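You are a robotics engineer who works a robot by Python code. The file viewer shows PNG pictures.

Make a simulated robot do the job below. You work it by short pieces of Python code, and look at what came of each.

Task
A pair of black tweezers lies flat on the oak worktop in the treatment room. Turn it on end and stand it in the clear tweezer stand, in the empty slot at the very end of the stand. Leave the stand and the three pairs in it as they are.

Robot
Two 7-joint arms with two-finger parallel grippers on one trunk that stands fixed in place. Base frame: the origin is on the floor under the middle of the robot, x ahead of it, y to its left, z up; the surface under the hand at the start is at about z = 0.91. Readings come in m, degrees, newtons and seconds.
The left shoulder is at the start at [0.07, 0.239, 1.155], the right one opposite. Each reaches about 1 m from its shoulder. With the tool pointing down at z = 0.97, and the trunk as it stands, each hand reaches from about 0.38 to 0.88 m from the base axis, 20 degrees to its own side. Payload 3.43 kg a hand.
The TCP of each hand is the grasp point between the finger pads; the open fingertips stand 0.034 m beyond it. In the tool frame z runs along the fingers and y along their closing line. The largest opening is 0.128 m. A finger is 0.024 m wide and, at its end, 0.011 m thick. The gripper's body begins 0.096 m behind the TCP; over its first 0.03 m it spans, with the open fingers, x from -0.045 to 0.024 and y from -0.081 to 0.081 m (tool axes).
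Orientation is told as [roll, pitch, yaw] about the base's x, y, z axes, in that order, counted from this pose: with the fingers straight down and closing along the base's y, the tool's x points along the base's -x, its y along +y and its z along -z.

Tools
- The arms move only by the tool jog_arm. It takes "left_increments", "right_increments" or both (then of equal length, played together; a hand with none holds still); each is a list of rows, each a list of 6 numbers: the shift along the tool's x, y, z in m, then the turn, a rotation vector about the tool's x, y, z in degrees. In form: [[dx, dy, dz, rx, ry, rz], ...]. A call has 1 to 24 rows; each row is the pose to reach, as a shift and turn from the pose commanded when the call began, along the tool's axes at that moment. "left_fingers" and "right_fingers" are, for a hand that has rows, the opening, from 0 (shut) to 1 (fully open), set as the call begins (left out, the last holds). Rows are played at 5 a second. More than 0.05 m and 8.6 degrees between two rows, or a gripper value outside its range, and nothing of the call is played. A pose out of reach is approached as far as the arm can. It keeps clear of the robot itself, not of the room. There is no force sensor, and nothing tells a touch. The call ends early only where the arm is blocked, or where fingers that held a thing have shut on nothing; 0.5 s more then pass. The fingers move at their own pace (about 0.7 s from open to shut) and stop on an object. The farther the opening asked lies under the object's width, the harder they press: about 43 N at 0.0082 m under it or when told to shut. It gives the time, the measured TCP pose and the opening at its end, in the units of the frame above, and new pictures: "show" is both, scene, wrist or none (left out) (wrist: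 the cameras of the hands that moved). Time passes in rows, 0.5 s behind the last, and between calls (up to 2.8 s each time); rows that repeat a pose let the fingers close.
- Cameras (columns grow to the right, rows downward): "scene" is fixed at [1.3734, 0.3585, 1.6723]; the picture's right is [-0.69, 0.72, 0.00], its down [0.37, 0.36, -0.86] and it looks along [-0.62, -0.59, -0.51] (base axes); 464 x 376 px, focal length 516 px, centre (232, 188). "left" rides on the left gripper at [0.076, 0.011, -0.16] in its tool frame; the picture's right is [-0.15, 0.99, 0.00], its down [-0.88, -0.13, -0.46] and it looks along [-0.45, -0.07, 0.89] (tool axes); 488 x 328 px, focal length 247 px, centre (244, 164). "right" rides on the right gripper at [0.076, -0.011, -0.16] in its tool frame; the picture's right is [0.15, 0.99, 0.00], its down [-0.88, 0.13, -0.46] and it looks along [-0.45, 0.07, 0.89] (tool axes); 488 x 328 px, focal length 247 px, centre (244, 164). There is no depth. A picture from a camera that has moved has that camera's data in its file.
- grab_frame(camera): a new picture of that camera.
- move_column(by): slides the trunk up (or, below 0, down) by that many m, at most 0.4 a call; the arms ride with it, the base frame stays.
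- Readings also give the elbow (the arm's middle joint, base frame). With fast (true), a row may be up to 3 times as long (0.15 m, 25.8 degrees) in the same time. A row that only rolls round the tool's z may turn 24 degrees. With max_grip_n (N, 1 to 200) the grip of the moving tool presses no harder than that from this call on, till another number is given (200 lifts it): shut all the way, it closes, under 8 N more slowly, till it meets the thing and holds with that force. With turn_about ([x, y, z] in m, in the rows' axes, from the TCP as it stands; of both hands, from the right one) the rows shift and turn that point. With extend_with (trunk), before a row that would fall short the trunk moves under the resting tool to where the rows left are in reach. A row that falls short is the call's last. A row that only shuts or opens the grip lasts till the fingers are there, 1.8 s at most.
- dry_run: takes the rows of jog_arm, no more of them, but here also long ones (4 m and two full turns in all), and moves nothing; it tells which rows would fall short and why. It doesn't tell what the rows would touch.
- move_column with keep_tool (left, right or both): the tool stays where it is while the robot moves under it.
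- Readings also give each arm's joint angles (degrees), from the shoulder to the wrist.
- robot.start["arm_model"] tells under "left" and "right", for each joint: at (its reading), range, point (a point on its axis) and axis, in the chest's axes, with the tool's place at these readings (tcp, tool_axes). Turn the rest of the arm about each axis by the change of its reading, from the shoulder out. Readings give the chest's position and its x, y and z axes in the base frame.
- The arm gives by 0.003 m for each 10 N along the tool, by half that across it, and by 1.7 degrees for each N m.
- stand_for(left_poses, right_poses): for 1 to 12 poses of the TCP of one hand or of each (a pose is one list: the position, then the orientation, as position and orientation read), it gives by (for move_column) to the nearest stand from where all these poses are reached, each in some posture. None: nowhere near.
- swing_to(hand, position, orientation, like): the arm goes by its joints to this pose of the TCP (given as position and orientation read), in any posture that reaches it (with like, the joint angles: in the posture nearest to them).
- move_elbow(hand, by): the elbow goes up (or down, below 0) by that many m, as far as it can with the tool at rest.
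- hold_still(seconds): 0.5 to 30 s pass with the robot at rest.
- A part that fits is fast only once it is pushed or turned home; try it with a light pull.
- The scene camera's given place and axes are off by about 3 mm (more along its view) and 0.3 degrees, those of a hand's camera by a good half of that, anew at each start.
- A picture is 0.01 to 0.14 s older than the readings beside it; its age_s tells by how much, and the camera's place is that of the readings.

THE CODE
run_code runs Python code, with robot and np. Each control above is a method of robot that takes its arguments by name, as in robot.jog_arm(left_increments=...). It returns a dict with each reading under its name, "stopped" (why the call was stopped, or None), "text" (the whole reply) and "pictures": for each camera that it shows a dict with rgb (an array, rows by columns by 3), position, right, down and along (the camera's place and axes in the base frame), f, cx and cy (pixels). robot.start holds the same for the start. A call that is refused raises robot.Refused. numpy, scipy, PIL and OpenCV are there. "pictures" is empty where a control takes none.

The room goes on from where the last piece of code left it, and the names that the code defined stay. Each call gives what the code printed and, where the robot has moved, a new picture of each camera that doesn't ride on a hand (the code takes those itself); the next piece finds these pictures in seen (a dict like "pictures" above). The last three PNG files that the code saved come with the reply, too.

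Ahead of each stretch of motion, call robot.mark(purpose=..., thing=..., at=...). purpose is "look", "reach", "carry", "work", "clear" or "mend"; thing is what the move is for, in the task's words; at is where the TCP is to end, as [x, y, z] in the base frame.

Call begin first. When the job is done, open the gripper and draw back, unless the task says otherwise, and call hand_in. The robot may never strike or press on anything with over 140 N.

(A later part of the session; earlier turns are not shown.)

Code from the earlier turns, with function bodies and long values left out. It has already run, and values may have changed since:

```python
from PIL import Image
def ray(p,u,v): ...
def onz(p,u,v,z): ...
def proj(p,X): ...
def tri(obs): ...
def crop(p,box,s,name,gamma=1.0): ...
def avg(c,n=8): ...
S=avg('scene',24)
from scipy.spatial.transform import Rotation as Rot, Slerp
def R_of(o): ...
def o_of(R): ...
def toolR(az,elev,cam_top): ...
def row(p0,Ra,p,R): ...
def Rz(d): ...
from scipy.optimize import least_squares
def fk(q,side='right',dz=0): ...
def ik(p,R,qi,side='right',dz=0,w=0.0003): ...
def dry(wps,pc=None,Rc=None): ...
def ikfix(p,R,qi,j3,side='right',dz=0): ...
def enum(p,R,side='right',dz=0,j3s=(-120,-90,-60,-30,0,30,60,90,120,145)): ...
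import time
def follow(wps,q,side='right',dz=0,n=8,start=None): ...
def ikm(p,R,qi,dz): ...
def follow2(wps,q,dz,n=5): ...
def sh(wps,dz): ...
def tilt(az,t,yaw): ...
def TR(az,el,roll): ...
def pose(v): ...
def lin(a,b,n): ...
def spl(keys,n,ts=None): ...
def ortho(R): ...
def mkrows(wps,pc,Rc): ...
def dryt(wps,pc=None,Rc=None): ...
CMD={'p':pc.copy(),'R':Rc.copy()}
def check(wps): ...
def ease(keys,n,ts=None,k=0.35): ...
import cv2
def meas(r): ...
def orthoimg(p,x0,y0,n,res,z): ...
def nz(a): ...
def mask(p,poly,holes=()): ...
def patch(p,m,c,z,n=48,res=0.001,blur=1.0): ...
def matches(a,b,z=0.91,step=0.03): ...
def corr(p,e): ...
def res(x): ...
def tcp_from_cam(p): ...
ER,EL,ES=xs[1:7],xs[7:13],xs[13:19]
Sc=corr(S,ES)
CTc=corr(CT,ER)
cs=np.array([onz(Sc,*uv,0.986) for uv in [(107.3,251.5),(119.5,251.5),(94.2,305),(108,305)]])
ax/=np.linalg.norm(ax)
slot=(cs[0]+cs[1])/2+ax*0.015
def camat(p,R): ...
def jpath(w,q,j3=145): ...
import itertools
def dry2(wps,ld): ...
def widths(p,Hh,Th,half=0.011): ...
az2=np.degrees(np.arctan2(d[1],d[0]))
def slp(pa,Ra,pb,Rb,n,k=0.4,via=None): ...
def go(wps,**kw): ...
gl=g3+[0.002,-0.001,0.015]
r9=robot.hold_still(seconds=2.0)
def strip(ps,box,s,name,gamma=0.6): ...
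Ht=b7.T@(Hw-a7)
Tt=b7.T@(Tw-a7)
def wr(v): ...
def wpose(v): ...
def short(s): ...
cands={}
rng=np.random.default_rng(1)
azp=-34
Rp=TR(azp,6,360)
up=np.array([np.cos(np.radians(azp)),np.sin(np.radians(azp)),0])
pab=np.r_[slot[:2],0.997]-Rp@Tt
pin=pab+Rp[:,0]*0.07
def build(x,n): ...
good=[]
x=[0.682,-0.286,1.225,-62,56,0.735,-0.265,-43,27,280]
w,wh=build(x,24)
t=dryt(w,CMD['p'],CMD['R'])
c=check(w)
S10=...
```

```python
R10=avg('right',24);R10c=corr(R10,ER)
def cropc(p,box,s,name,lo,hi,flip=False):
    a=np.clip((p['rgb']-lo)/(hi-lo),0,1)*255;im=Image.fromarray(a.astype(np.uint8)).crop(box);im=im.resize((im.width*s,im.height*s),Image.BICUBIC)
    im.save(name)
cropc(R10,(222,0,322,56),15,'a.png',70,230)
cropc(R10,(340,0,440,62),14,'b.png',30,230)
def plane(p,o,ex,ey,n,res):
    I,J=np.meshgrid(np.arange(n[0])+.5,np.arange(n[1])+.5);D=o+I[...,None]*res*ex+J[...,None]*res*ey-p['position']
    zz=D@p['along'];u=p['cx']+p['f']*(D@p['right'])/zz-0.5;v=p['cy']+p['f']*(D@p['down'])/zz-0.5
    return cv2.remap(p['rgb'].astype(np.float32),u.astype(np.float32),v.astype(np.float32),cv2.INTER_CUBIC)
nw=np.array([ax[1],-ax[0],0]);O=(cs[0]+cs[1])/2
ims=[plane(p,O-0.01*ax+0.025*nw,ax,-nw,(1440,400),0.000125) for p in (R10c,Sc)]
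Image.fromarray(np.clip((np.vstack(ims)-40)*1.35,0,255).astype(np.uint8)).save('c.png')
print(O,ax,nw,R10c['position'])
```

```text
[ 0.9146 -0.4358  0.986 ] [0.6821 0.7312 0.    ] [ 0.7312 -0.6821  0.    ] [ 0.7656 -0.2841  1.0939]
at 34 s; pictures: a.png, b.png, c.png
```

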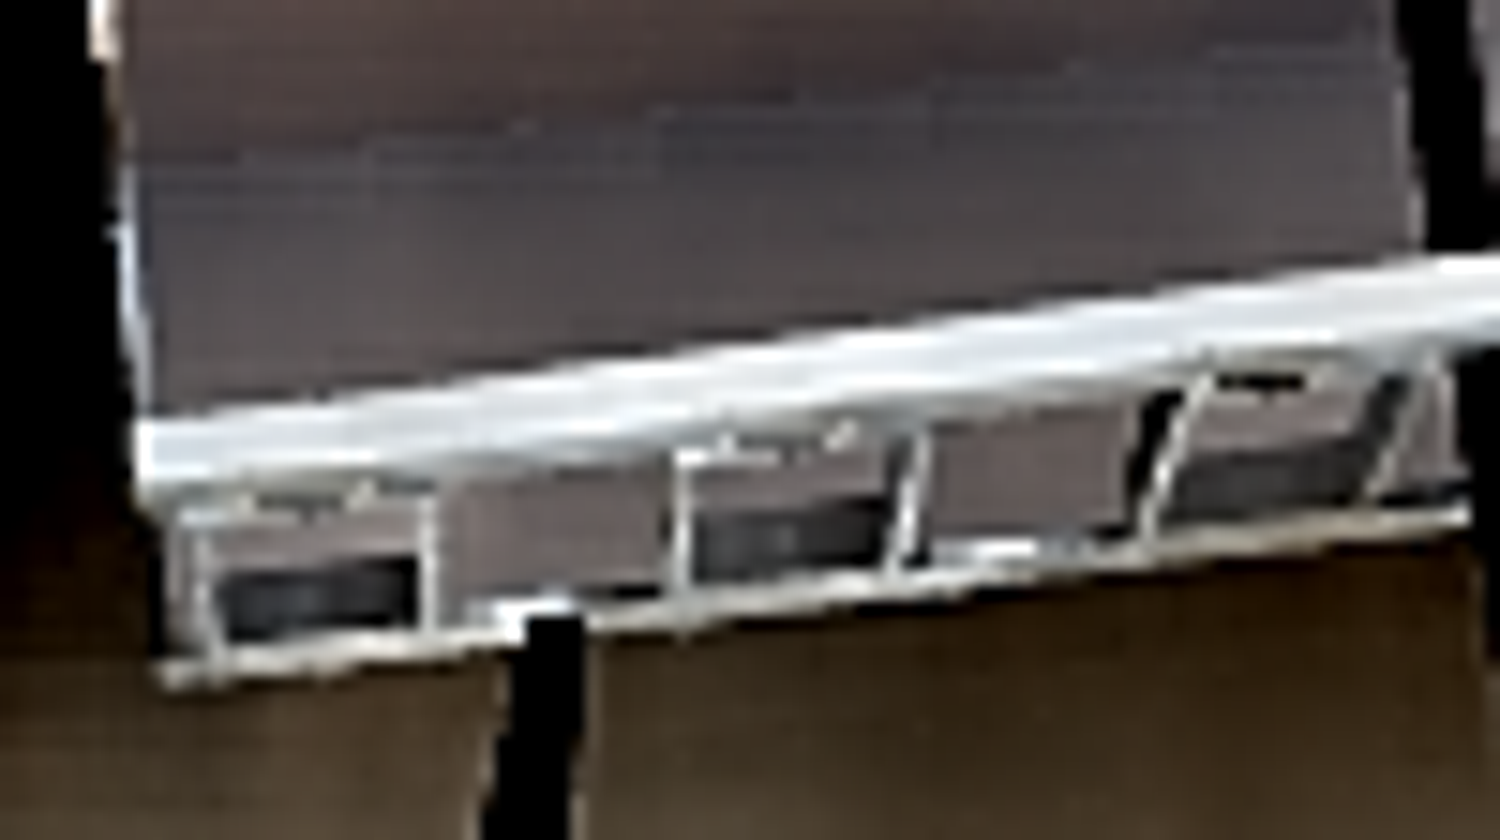

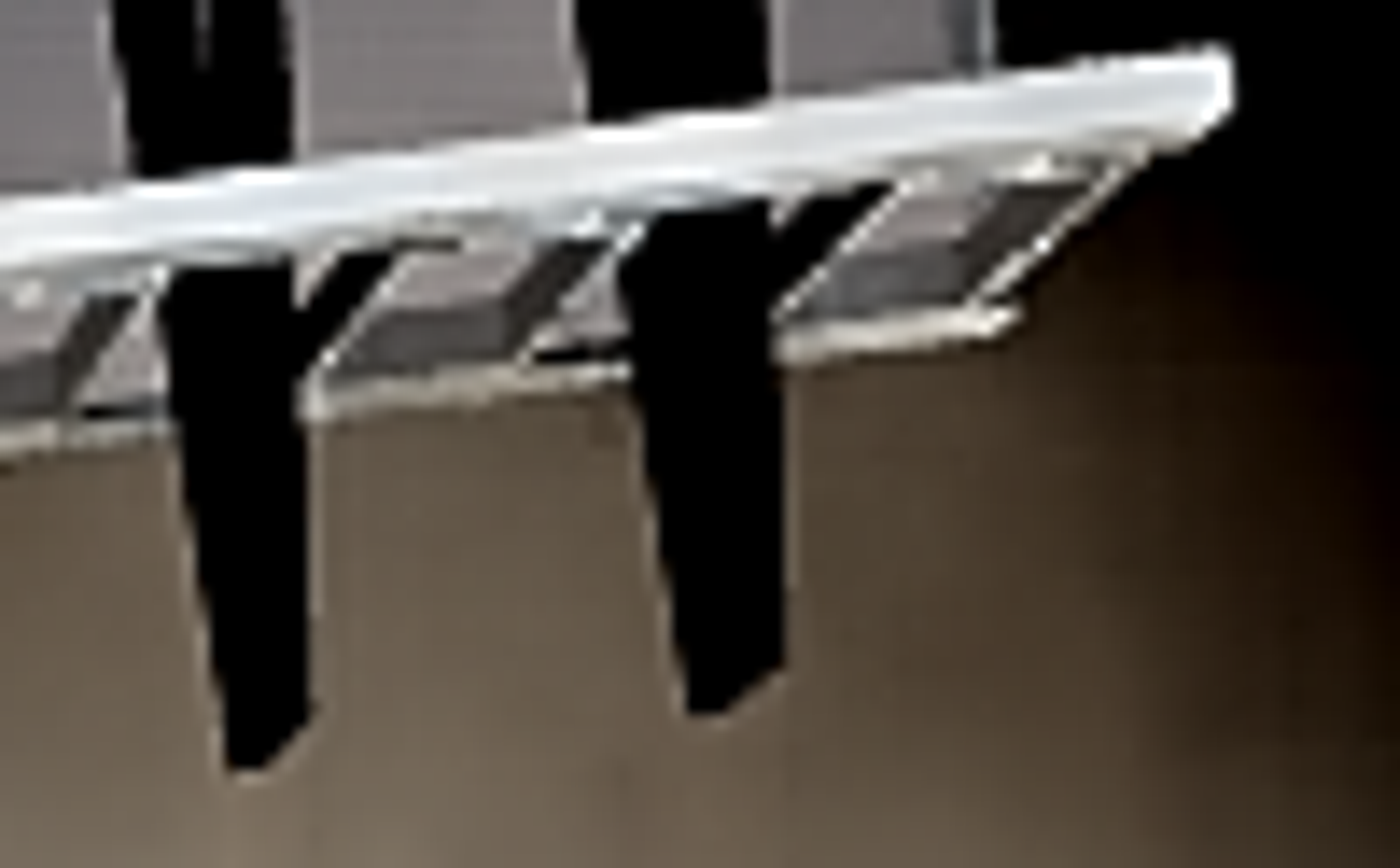

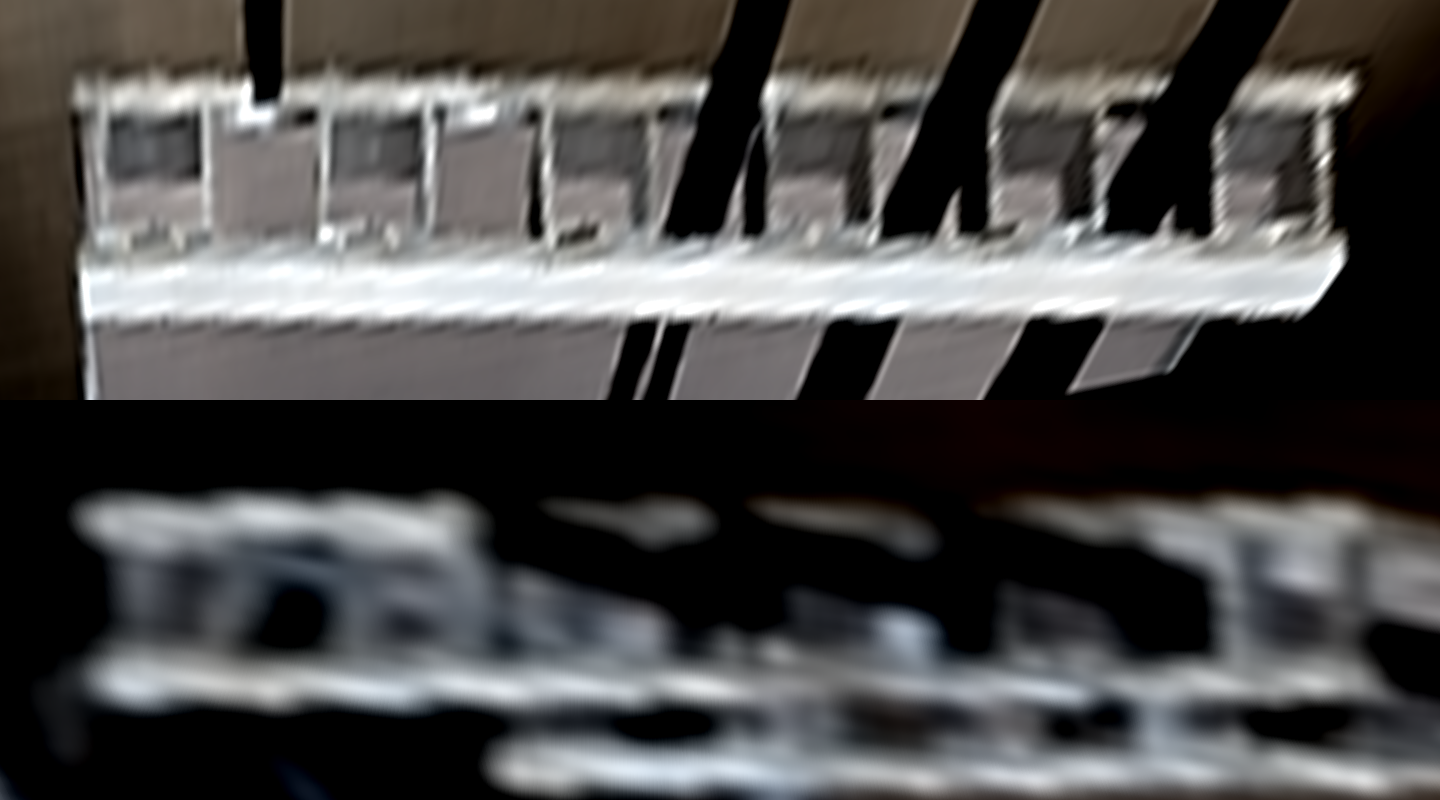

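```python
slot=O+0.0229*ax-0.0005*nw;slot[2]=0.988;print(slot)
a,b=tcp_from_cam(R10);print('tip in scene',proj(Sc,a+b@Tt),'in hand cam',proj(CTc,Tt),proj(CTc,Tt-[0,0,0.0027]))
crop(S10,(90,195,160,275),10,'a.png',0.8)
vh=[*CMD['p'],*wh[3:]]
for azp in (-34,-36,-38):
  for n in (6,9):
    Rp=TR(azp,5,360.8);up=np.array([np.cos(np.radians(azp)),np.sin(np.radians(azp)),0])
    pab=slot+[0,0,0.009]-Rp@Tt;pin=slot-0.003*nw+[0,0,-0.059]-Rp@Tt
    w=[wpose(v) for v in ease([wh,wr([*pab,azp,5,360.8])],n,k=0.4)]
    wi=[(pab+(pin-pab)*s,Rp) for s in (0.25,0.5,0.75,1)]
    print(azp,n,np.round(check(w),3),short(dryt(w+wi+[(pin-0.02*up+[0,0,0.003],Rp),(pin-0.06*up+[0,0,0.03],TR(azp+4,18,360))],CMD['p'],CMD['R'])))
d=Rp@(Tt-Ht);print('axis',d@ax,d@nw,d[2])
for p,R in w: t_=p+R@Tt-slot;print(np.round([t_@ax,t_@nw,t_[2]],4))
```

```text
[ 0.9299 -0.4187  0.988 ]
tip in scene [131.5379 246.5119] in hand cam [258.8905  40.9105] [259.1062  40.9803]
-34 6 [0.007 6.67 ] every row is in reach
-34 9 [0.005 4.622] every row is in reach
-36 6 [0.007 6.476] every row is in reach
-36 9 [0.005 4.492] every row is in reach
-38 6 [0.007 6.307] row 12 (row 12: body; short by 0.035 m and 10.0 degrees
-38 9 [0.005 4.38 ] every row is in reach
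axis -0.003680917857376627 -0.008714796216519893 -0.09451674003328699
[-0.0018 -0.0396  0.0212]
[-0.002  -0.0348  0.0191]
[-0.002  -0.0286  0.0165]
[-0.0019 -0.0216  0.014 ]
[-0.0016 -0.0148  0.0119]
[-0.0012 -0.009   0.0104]
[-0.0007 -0.0049  0.0096]
[-0.0003 -0.002   0.0092]
[-0.     0.     0.009]
at 34 s; pictures: scene, a.png
```

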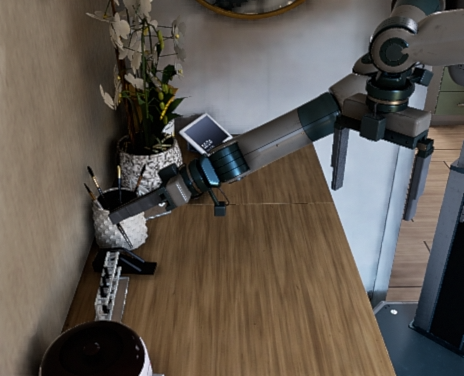

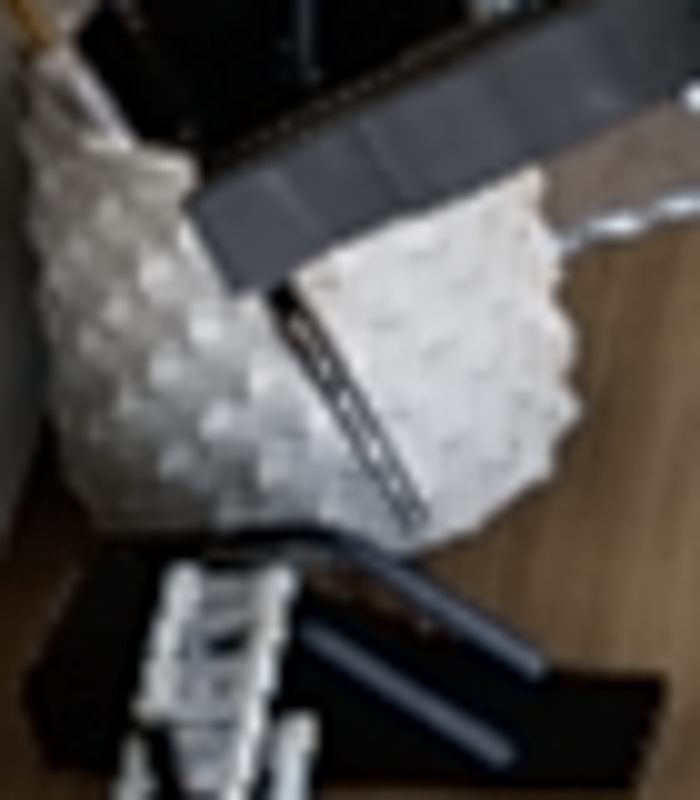

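```python
from scipy.optimize import brentq
azp=-37
rl=brentq(lambda r:(TR(azp,5,r)@(Tt-Ht))@ax,350,370);print(rl)
Rp=TR(azp,5,rl);up=np.array([np.cos(np.radians(azp)),np.sin(np.radians(azp)),0])
pab=slot+[0,0,0.008]-Rp@Tt+0.0008*ax;pin=slot-0.003*nw+[0,0,-0.059]-Rp@Tt
w=[wpose(v) for v in ease([wh,wr([*pab,azp,5,rl])],9,k=0.4)]
wi=[(pab+(pin-pab)*s,Rp) for s in (0.25,0.5,0.75,1)]
t=dryt(w+wi,CMD['p'],CMD['R']);print(t,check(w))
if 'every' in t:
    robot.mark(purpose='carry',thing='black tweezers',at=[float(v) for v in pin])
    r11=go(w)
    R11=avg('right',16);S11=avg('scene',16);a,b=tcp_from_cam(R11);print(a,o_of(b))
    def loc(X): t_=X-slot;return np.round(np.array([t_@ax,t_@nw,t_[2]])*1000,1)
    print('tip',loc(a+b@Tt),loc(meas(r11)[0]+meas(r11)[1]@Tt),'scene',proj(Sc,a+b@Tt),proj(Sc,slot))
    R11c=corr(R11,ER);print(proj(R11c,slot))
    crop(R11,(0,0,488,328),2,'a.png',0.8);cropc(R11,(215,0,315,60),14,'b.png',30,230)
    crop(S11,(90,205,150,285),11,'c.png',0.8)
```

```text
358.4749826605961
every row is in reach [np.float64(0.004557301288826538), np.float64(4.224426339927496)]
stopped None | t 36.5
cmd  [ 0.9114 -0.4059  1.0721] [ 16.9194 -84.7732 -53.986 ]
meas [0.9125, -0.4075, 1.0734] [17.0, -84.8, -54.3] 0.0079 [50.0, -13.6, 50.6, 45.4, 27.0, 15.8, -67.7] [0.0068, -0.0005, 1.4357]
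[ 0.9108 -0.408   1.074 ] [ 17.5438 -84.6506 -54.6479]
tip [-1.1  0.8  9.8] [0.2 1.9 9.3] scene [111.0922 253.4484] [111.9682 257.5049]
[262.8174  24.6918]
at 36 s; pictures: scene, a.png, b.png, c.png
```

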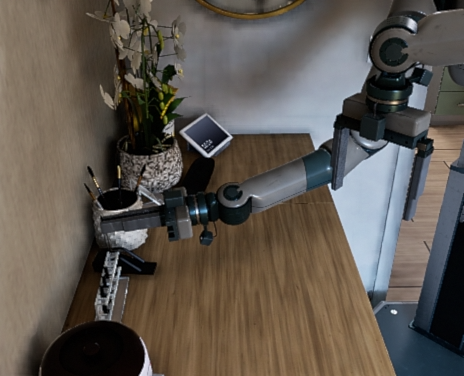

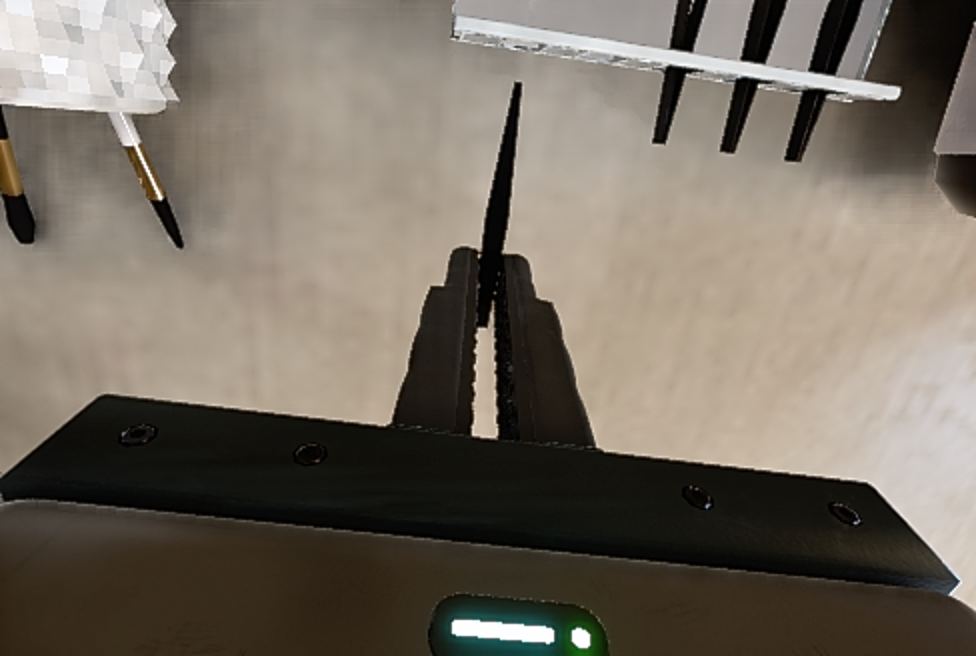

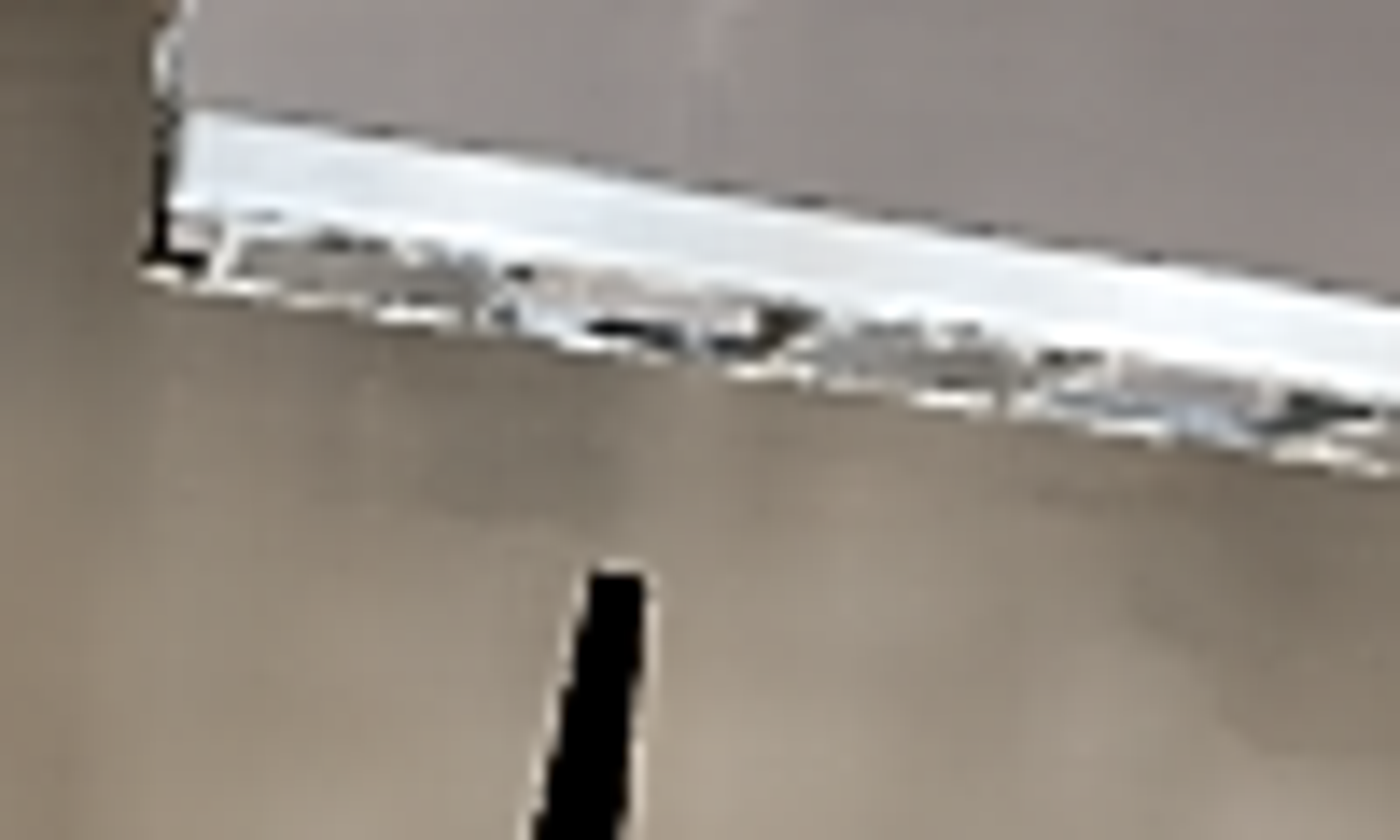

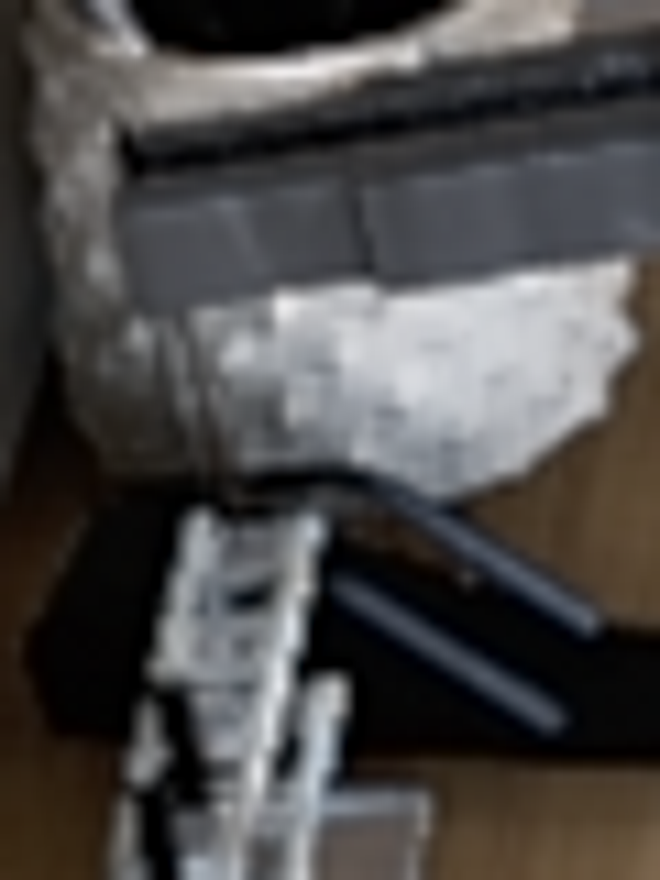

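```python
cropc(R11,(320,20,460,90),10,'a.png',0,230)
cropc(R10,(305,0,445,70),10,'b.png',0,230)
strip([S,S11,{'rgb':np.clip(128+(S11['rgb']-S['rgb'])*2,0,255)}],(92,222,132,292),12,'c.png',0.8)
```

```text
at 36 s; pictures: a.png, b.png, c.png
```

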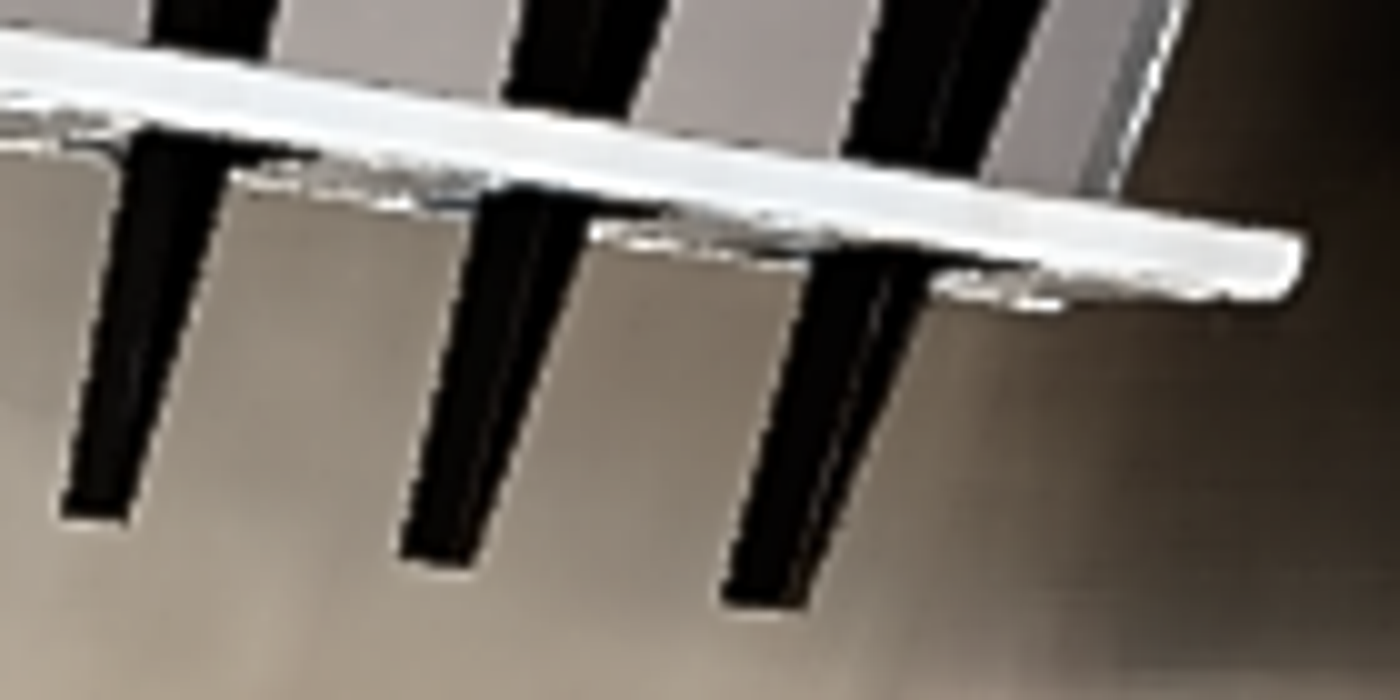

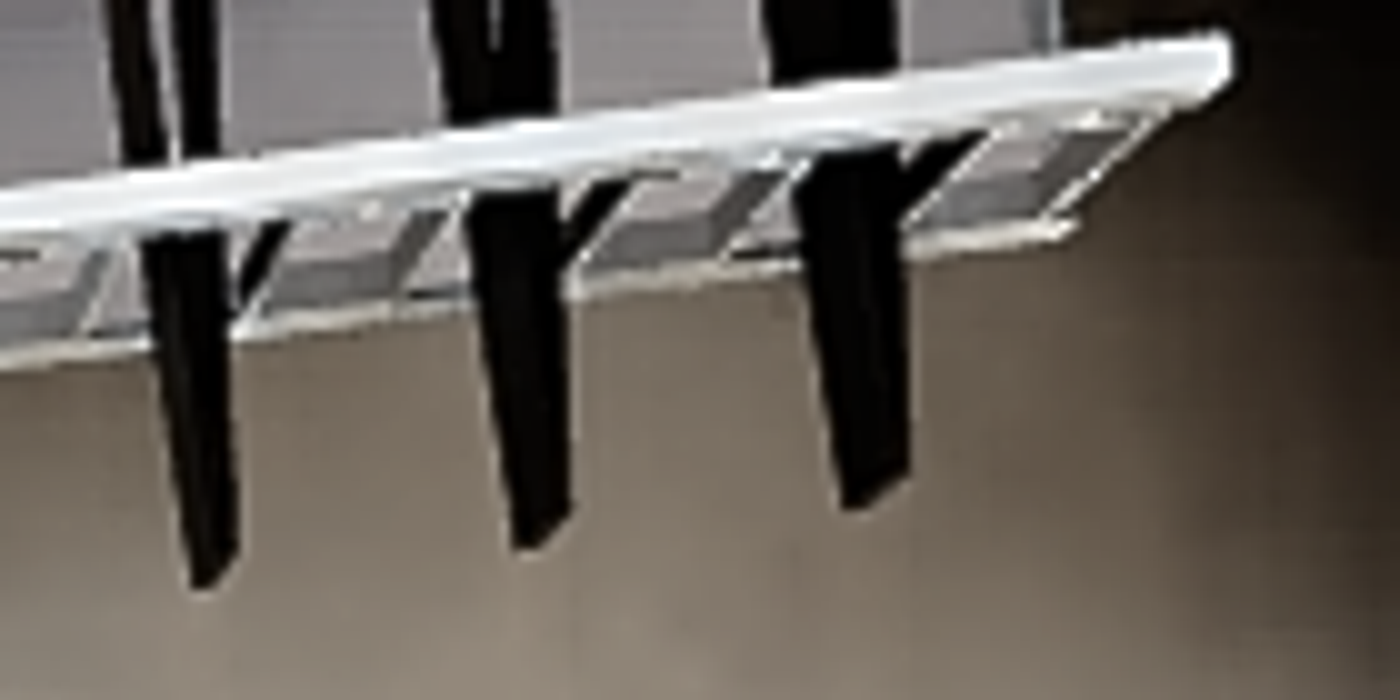

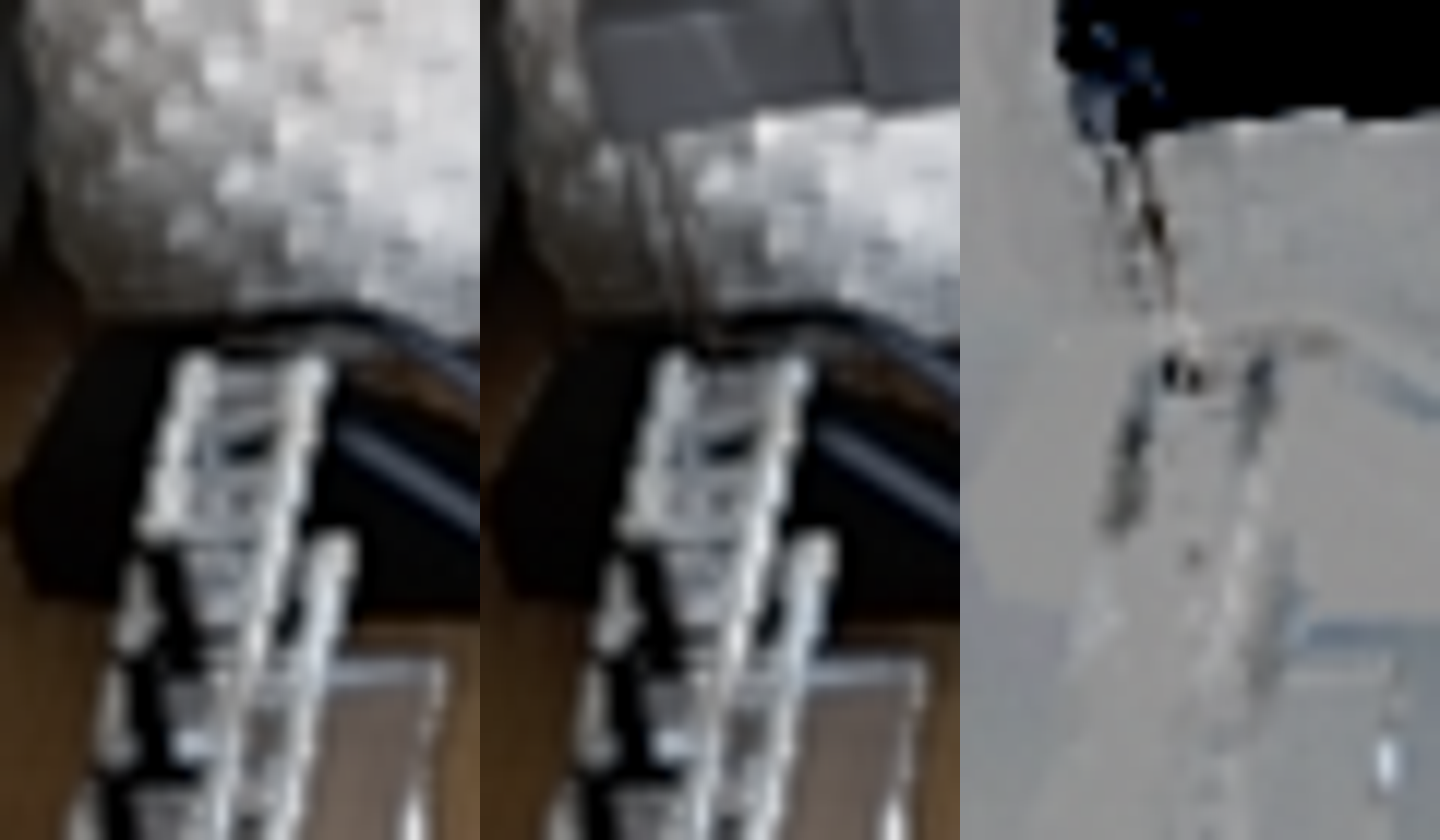

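```python
obs=[('R10',(232.7,45.9),'BL'),('R11',(225.2,20.2),'BL'),('S',(107.3,251.5),'BL'),
('R10',(231.2,28.2),'FLb'),('R11',(228.3,7.8),'FLb'),('R11',(227.2,15.0),'FL'),('S',(119.0,251.5),'FL'),
('R10',(428.0,3.4),'FRb'),('R11',(450.8,43.5),'FRb'),('R10',(428.1,7.6),'FR'),('R11',(449.2,49.7),'FR'),('S',(107.6,305),'FR'),
('R10',(411.5,24.2),'BR'),('S',(94.4,305),'BR'),
('R10',(326.6,57.3),'h0'),('R11',(329.6,71.9),'h0'),('S',(105.3,267),'h0'),
('R10',(359.2,53.2),'h1'),('R11',(363.8,76.3),'h1'),('S',(103.8,276.6),'h1'),
('R10',(392.5,49.2),'h2'),('R11',(396.5,80.7),'h2'),('S',(101.6,286.5),'h2'),
('R10',(250.6,37.0),'s0'),('R10',(267.5,35.0),'s1'),('R11',(251.0,20.8),'s0'),('R11',(271.8,23.8),'s1')]
a10,b10=tcp_from_cam(R10);a11,b11=tcp_from_cam(R11)
def mv(p,a,e):
    R=Rot.from_rotvec(e[3:]).as_matrix();q=dict(p);q['position']=a+R@(p['position']-a)+e[:3]
    for k in('right','down','along'): q[k]=R@p[k]
    return q,R
def model(x):
    o=O+x[:3];A=Rz(np.degrees(x[3]))@ax;N=np.array([A[1],-A[0],0]);L,W,th=0.16+x[4],0.012+x[5],0.004+x[6];Z=np.array([0,0,th])
    P_={'BL':o+N*W,'FL':o-N*W,'FLb':o-N*W-Z,'BR':o+A*L+N*W,'FR':o+A*L-N*W,'FRb':o+A*L-N*W-Z,'s0':o+A*(0.016+x[7]),'s1':o+A*(0.03+x[8])}
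    for i in range(3): P_['h%d'%i]=o+A*(0.08+0.028*i)+[0,0,0.022]+x[9+3*i:12+3*i]
    c10,Q10=mv(R10c,a10,x[18:24]);c11,Q11=mv(R11c,a11,x[24:30]);s=dict(Sc);s['position']=Sc['position']+x[30:33]
    return P_,{'R10':c10,'R11':c11,'S':s},a10+x[18:21]+Q10@b10@(Tt+x[33:36]),a11+x[24:27]+Q11@b11@(Tt+x[33:36])
def f(x):
    P_,C,t10,t11=model(x)
    r=[(proj(C[c],P_[k])-uv)/(0.5 if c=='S' else 0.7) for c,uv,k in obs]
    r+=[(proj(C['S'],t10)-(131.6,247.8))/0.4,(proj(C['S'],t11)-(110.5,254.5))/0.4,(proj(CTc,Tt+x[33:36])-(259.1,40.9))/0.3]
    return np.r_[np.concatenate(r),x[18:30]/np.tile([.0008]*3+[.003]*3,2),x[30:33]/0.004,x[33:36]/0.001]
so=least_squares(f,np.zeros(36),x_scale=0.001);P_,C,t10,t11=model(so.x)
print(np.round(so.fun,1));print(np.round(so.x*1000,1))
sc_=(P_['s0']+P_['s1'])/2;d=t11-sc_;print('slot',sc_,'tip rel',d@ax*1000,d@nw*1000,d[2]*1000,'slot w',np.linalg.norm(P_['s1']-P_['s0']))
print([P_['h%d'%i] for i in range(3)])
```

```text
[ 0.5 -0.2  0.6 -0.5  0.9  1.5 -1.5  0.1 -0.4 -0.2  0.3 -0.7 -0.8  0.8
  0.3 -0.   0.8  0.5  0.8  0.5 -0.1 -0.3 -1.2 -1.1 -1.4 -0.3  0.5 -0.1
  0.1  0.1 -0.1 -0.1  0.1  0.1  0.4 -0.3 -0.2 -0.1 -0.3 -0.8  0.6 -0.4
 -0.2 -0.3 -0.5 -1.1  0.1  0.3 -0.3  0.3 -0.1  0.5  0.2  0.9  0.3 -0.2
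  0.9  0.9 -0.2  0.2 -0.5 -0.   0.1 -0.2  0.3  0.2  0.5  0.2 -0.1  0.2
 -0.2  0.3 -0.4 -1.  -0.1 -0.   0.2  1.2]
[ 0.5 -1.6  0.7 -2.8 -2.  -0.6 -0.4  0.3  0.7  0.1 -1.2  2.6 -1.1 -1.1
  2.5 -1.5 -1.2  2.5 -0.4 -0.   0.1 -0.7  1.   0.6  0.4  0.2 -0.   0.6
 -0.6  0.9 -1.6 -4.1 -0.2 -0.   0.2  1.2]
slot [ 0.9312 -0.4203  0.9867] tip rel -0.06621413305119837 0.10582396577896414 10.95464458184825 slot w 0.014371450855373913
[array([ 0.97  , -0.3803,  1.0113]), array([ 0.9879, -0.3597,  1.0113]), array([ 1.0067, -0.3395,  1.0113])]
at 36 s; pictures: none, as the robot has not moved
```

```python
pA=CMD['p'].copy();pB=pA-0.001*nw+[0,0,-0.044]
w=slp(pA,Rp,pB,Rp,8,k=0.5)
t=dryt(w+[(pA-0.003*nw+[0,0,-0.070],Rp)],CMD['p'],CMD['R']);print(t)
if 'every' in t:
    robot.mark(purpose='carry',thing='black tweezers',at=[float(v) for v in pA-0.003*nw+[0,0,-0.070]])
    r12=go(w)
    R12=avg('right',12);S12=avg('scene',16);a,b=tcp_from_cam(R12)
    print('tip',loc(a+b@Tt),loc(meas(r12)[0]+meas(r12)[1]@Tt),'camlow',(a+b@[0.099,0,-0.175])[2])
    crop(R12,(0,0,488,328),2,'a.png',0.8);cropc(R12,(205,0,325,130),9,'b.png',10,230)
    strip([S,S12,{'rgb':np.clip(128+(S12['rgb']-S['rgb'])*2,0,255)}],(88,232,132,322),11,'c.png',0.8)
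```

```text
every row is in reach
stopped None | t 39.3
cmd  [ 0.9107 -0.4052  1.0281] [ 16.9194 -84.7732 -53.986 ]
meas [0.9097, -0.4046, 1.0282] [17.2, -84.8, -54.3] 0.0079 [48.9, -8.4, 43.6, 33.2, 26.3, 24.4, -58.3] [0.0068, -0.0005, 1.4357]
tip [ -0.4  -2.2 -35.6] [  0.6  -2.1 -35.9] camlow 0.9457008755566157
at 39 s; pictures: scene, a.png, b.png, c.png
```

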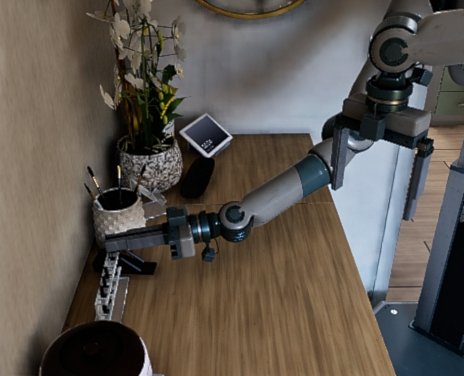

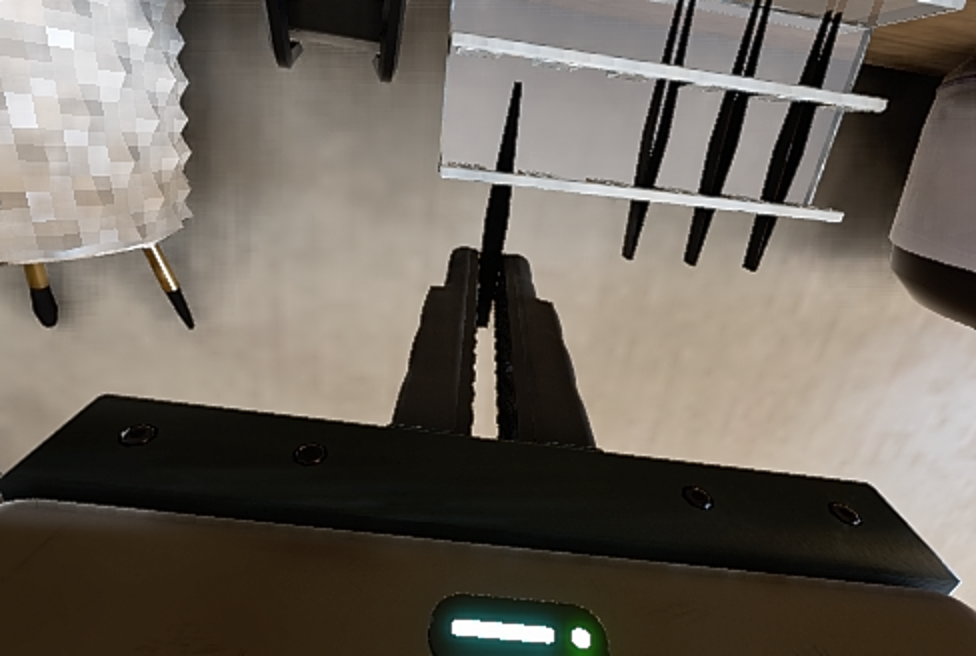

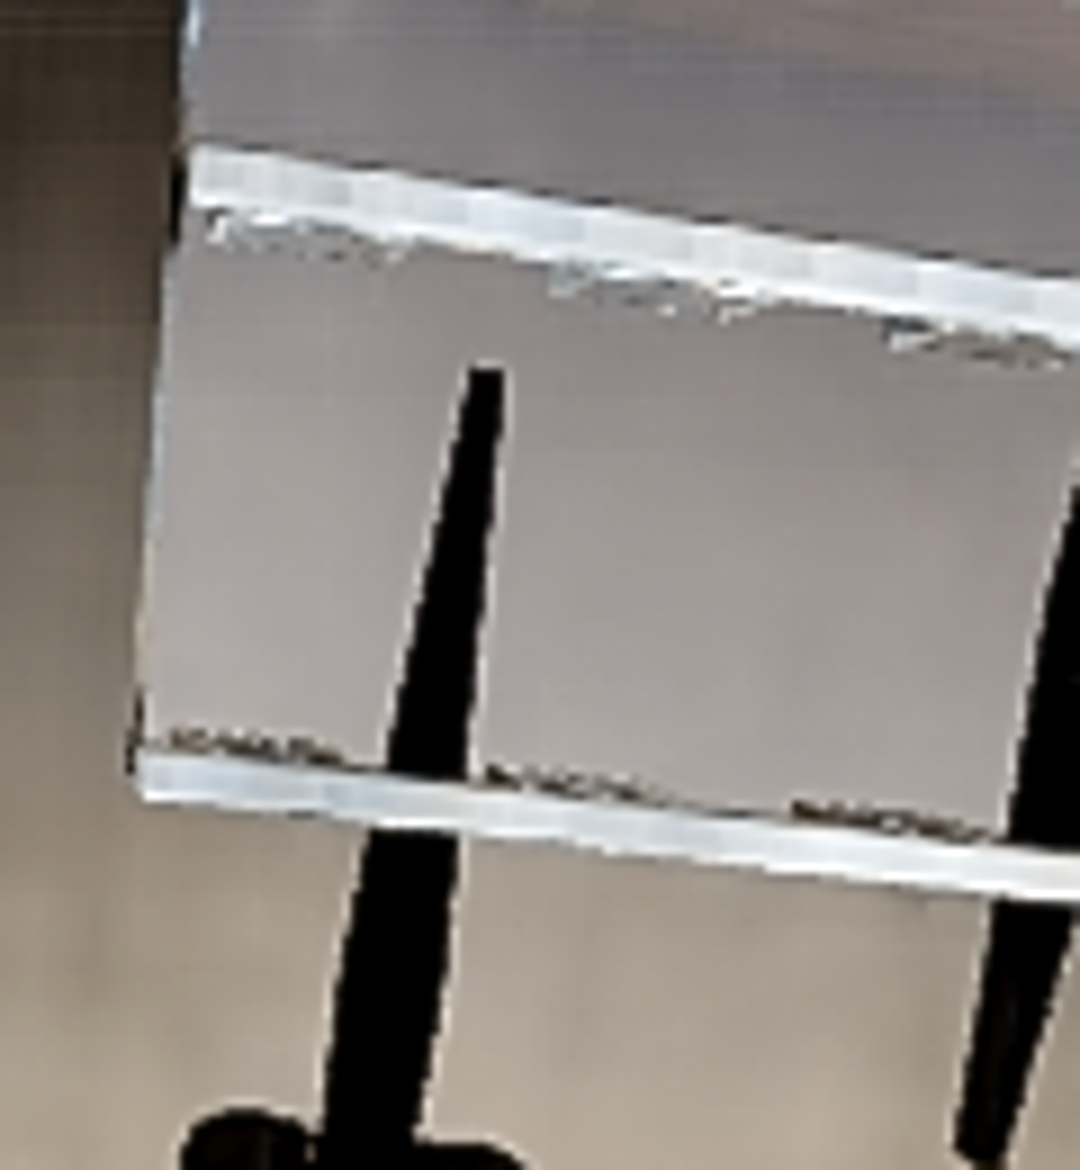

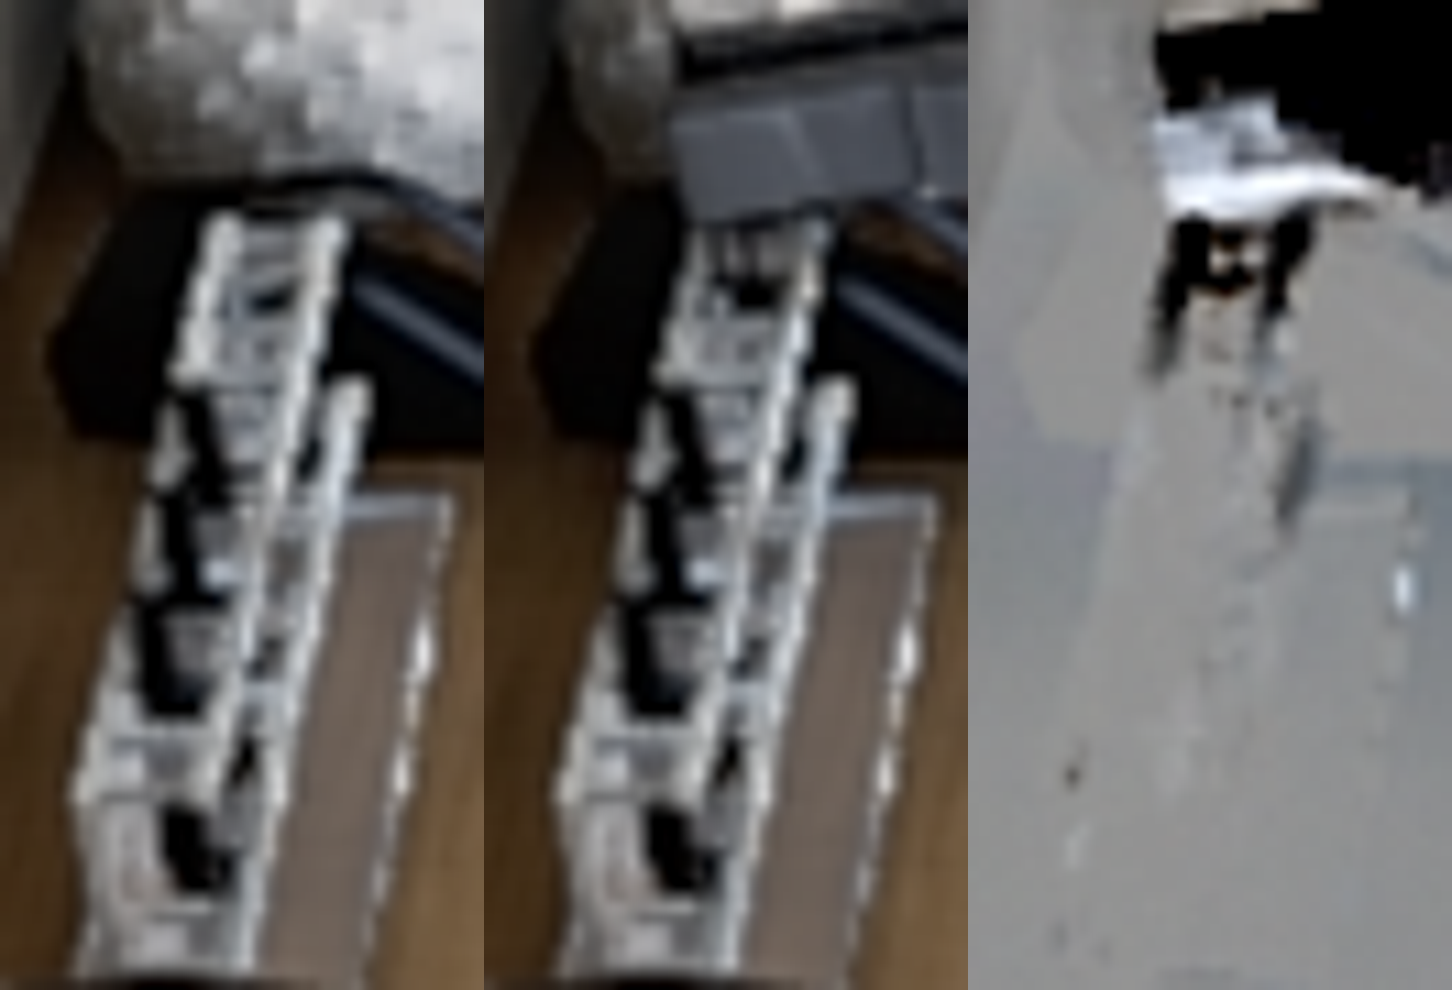

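```python
pB=CMD['p'].copy();dc=0.0015*nw-0.001*ax
w=[(pB+dc*s+[0,0,-h],Rp) for s,h in [(0.7,0.0015),(1,0.0045),(1,0.009),(1,0.014),(0.9,0.019),(0.8,0.0228),(0.8,0.0243)]]
t=dryt(w,CMD['p'],CMD['R']);print(t)
if 'every' in t:
    robot.mark(purpose='carry',thing='black tweezers',at=[float(v) for v in w[-1][0]])
    r13=go(w)
    R13=avg('right',12);S13=avg('scene',16);a,b=tcp_from_cam(R13)
    print('tip',loc(a+b@Tt),loc(meas(r13)[0]+meas(r13)[1]@Tt),'camlow',(a+b@[0.099,0,-0.175])[2],'corner',loc(a+b@[0.012,0,0.034]))
    crop(R13,(0,0,488,328),2,'a.png',0.8);cropc(R13,(200,0,330,170),7,'b.png',0,220)
    strip([S,S13,{'rgb':np.clip(128+(S13['rgb']-S['rgb'])*2,0,255)}],(88,232,132,322),11,'c.png',0.8)
```

```text
every row is in reach
stopped None | t 41.4
cmd  [ 0.911  -0.4066  1.0038] [ 16.9194 -84.7732 -53.986 ]
meas [0.9133, -0.408, 1.0013] [17.3, -84.9, -54.5] 0.0079 [55.0, -0.3, 36.5, 8.4, 24.3, 38.2, -46.9] [0.0081, -0.0011, 1.432]
tip [  0.2   2.2 -62.5] [  0.5   3.  -62.8] camlow 0.9185473479847055 corner [-0.2 12.6 -1.3]
at 41 s; pictures: scene, a.png, b.png, c.png
```

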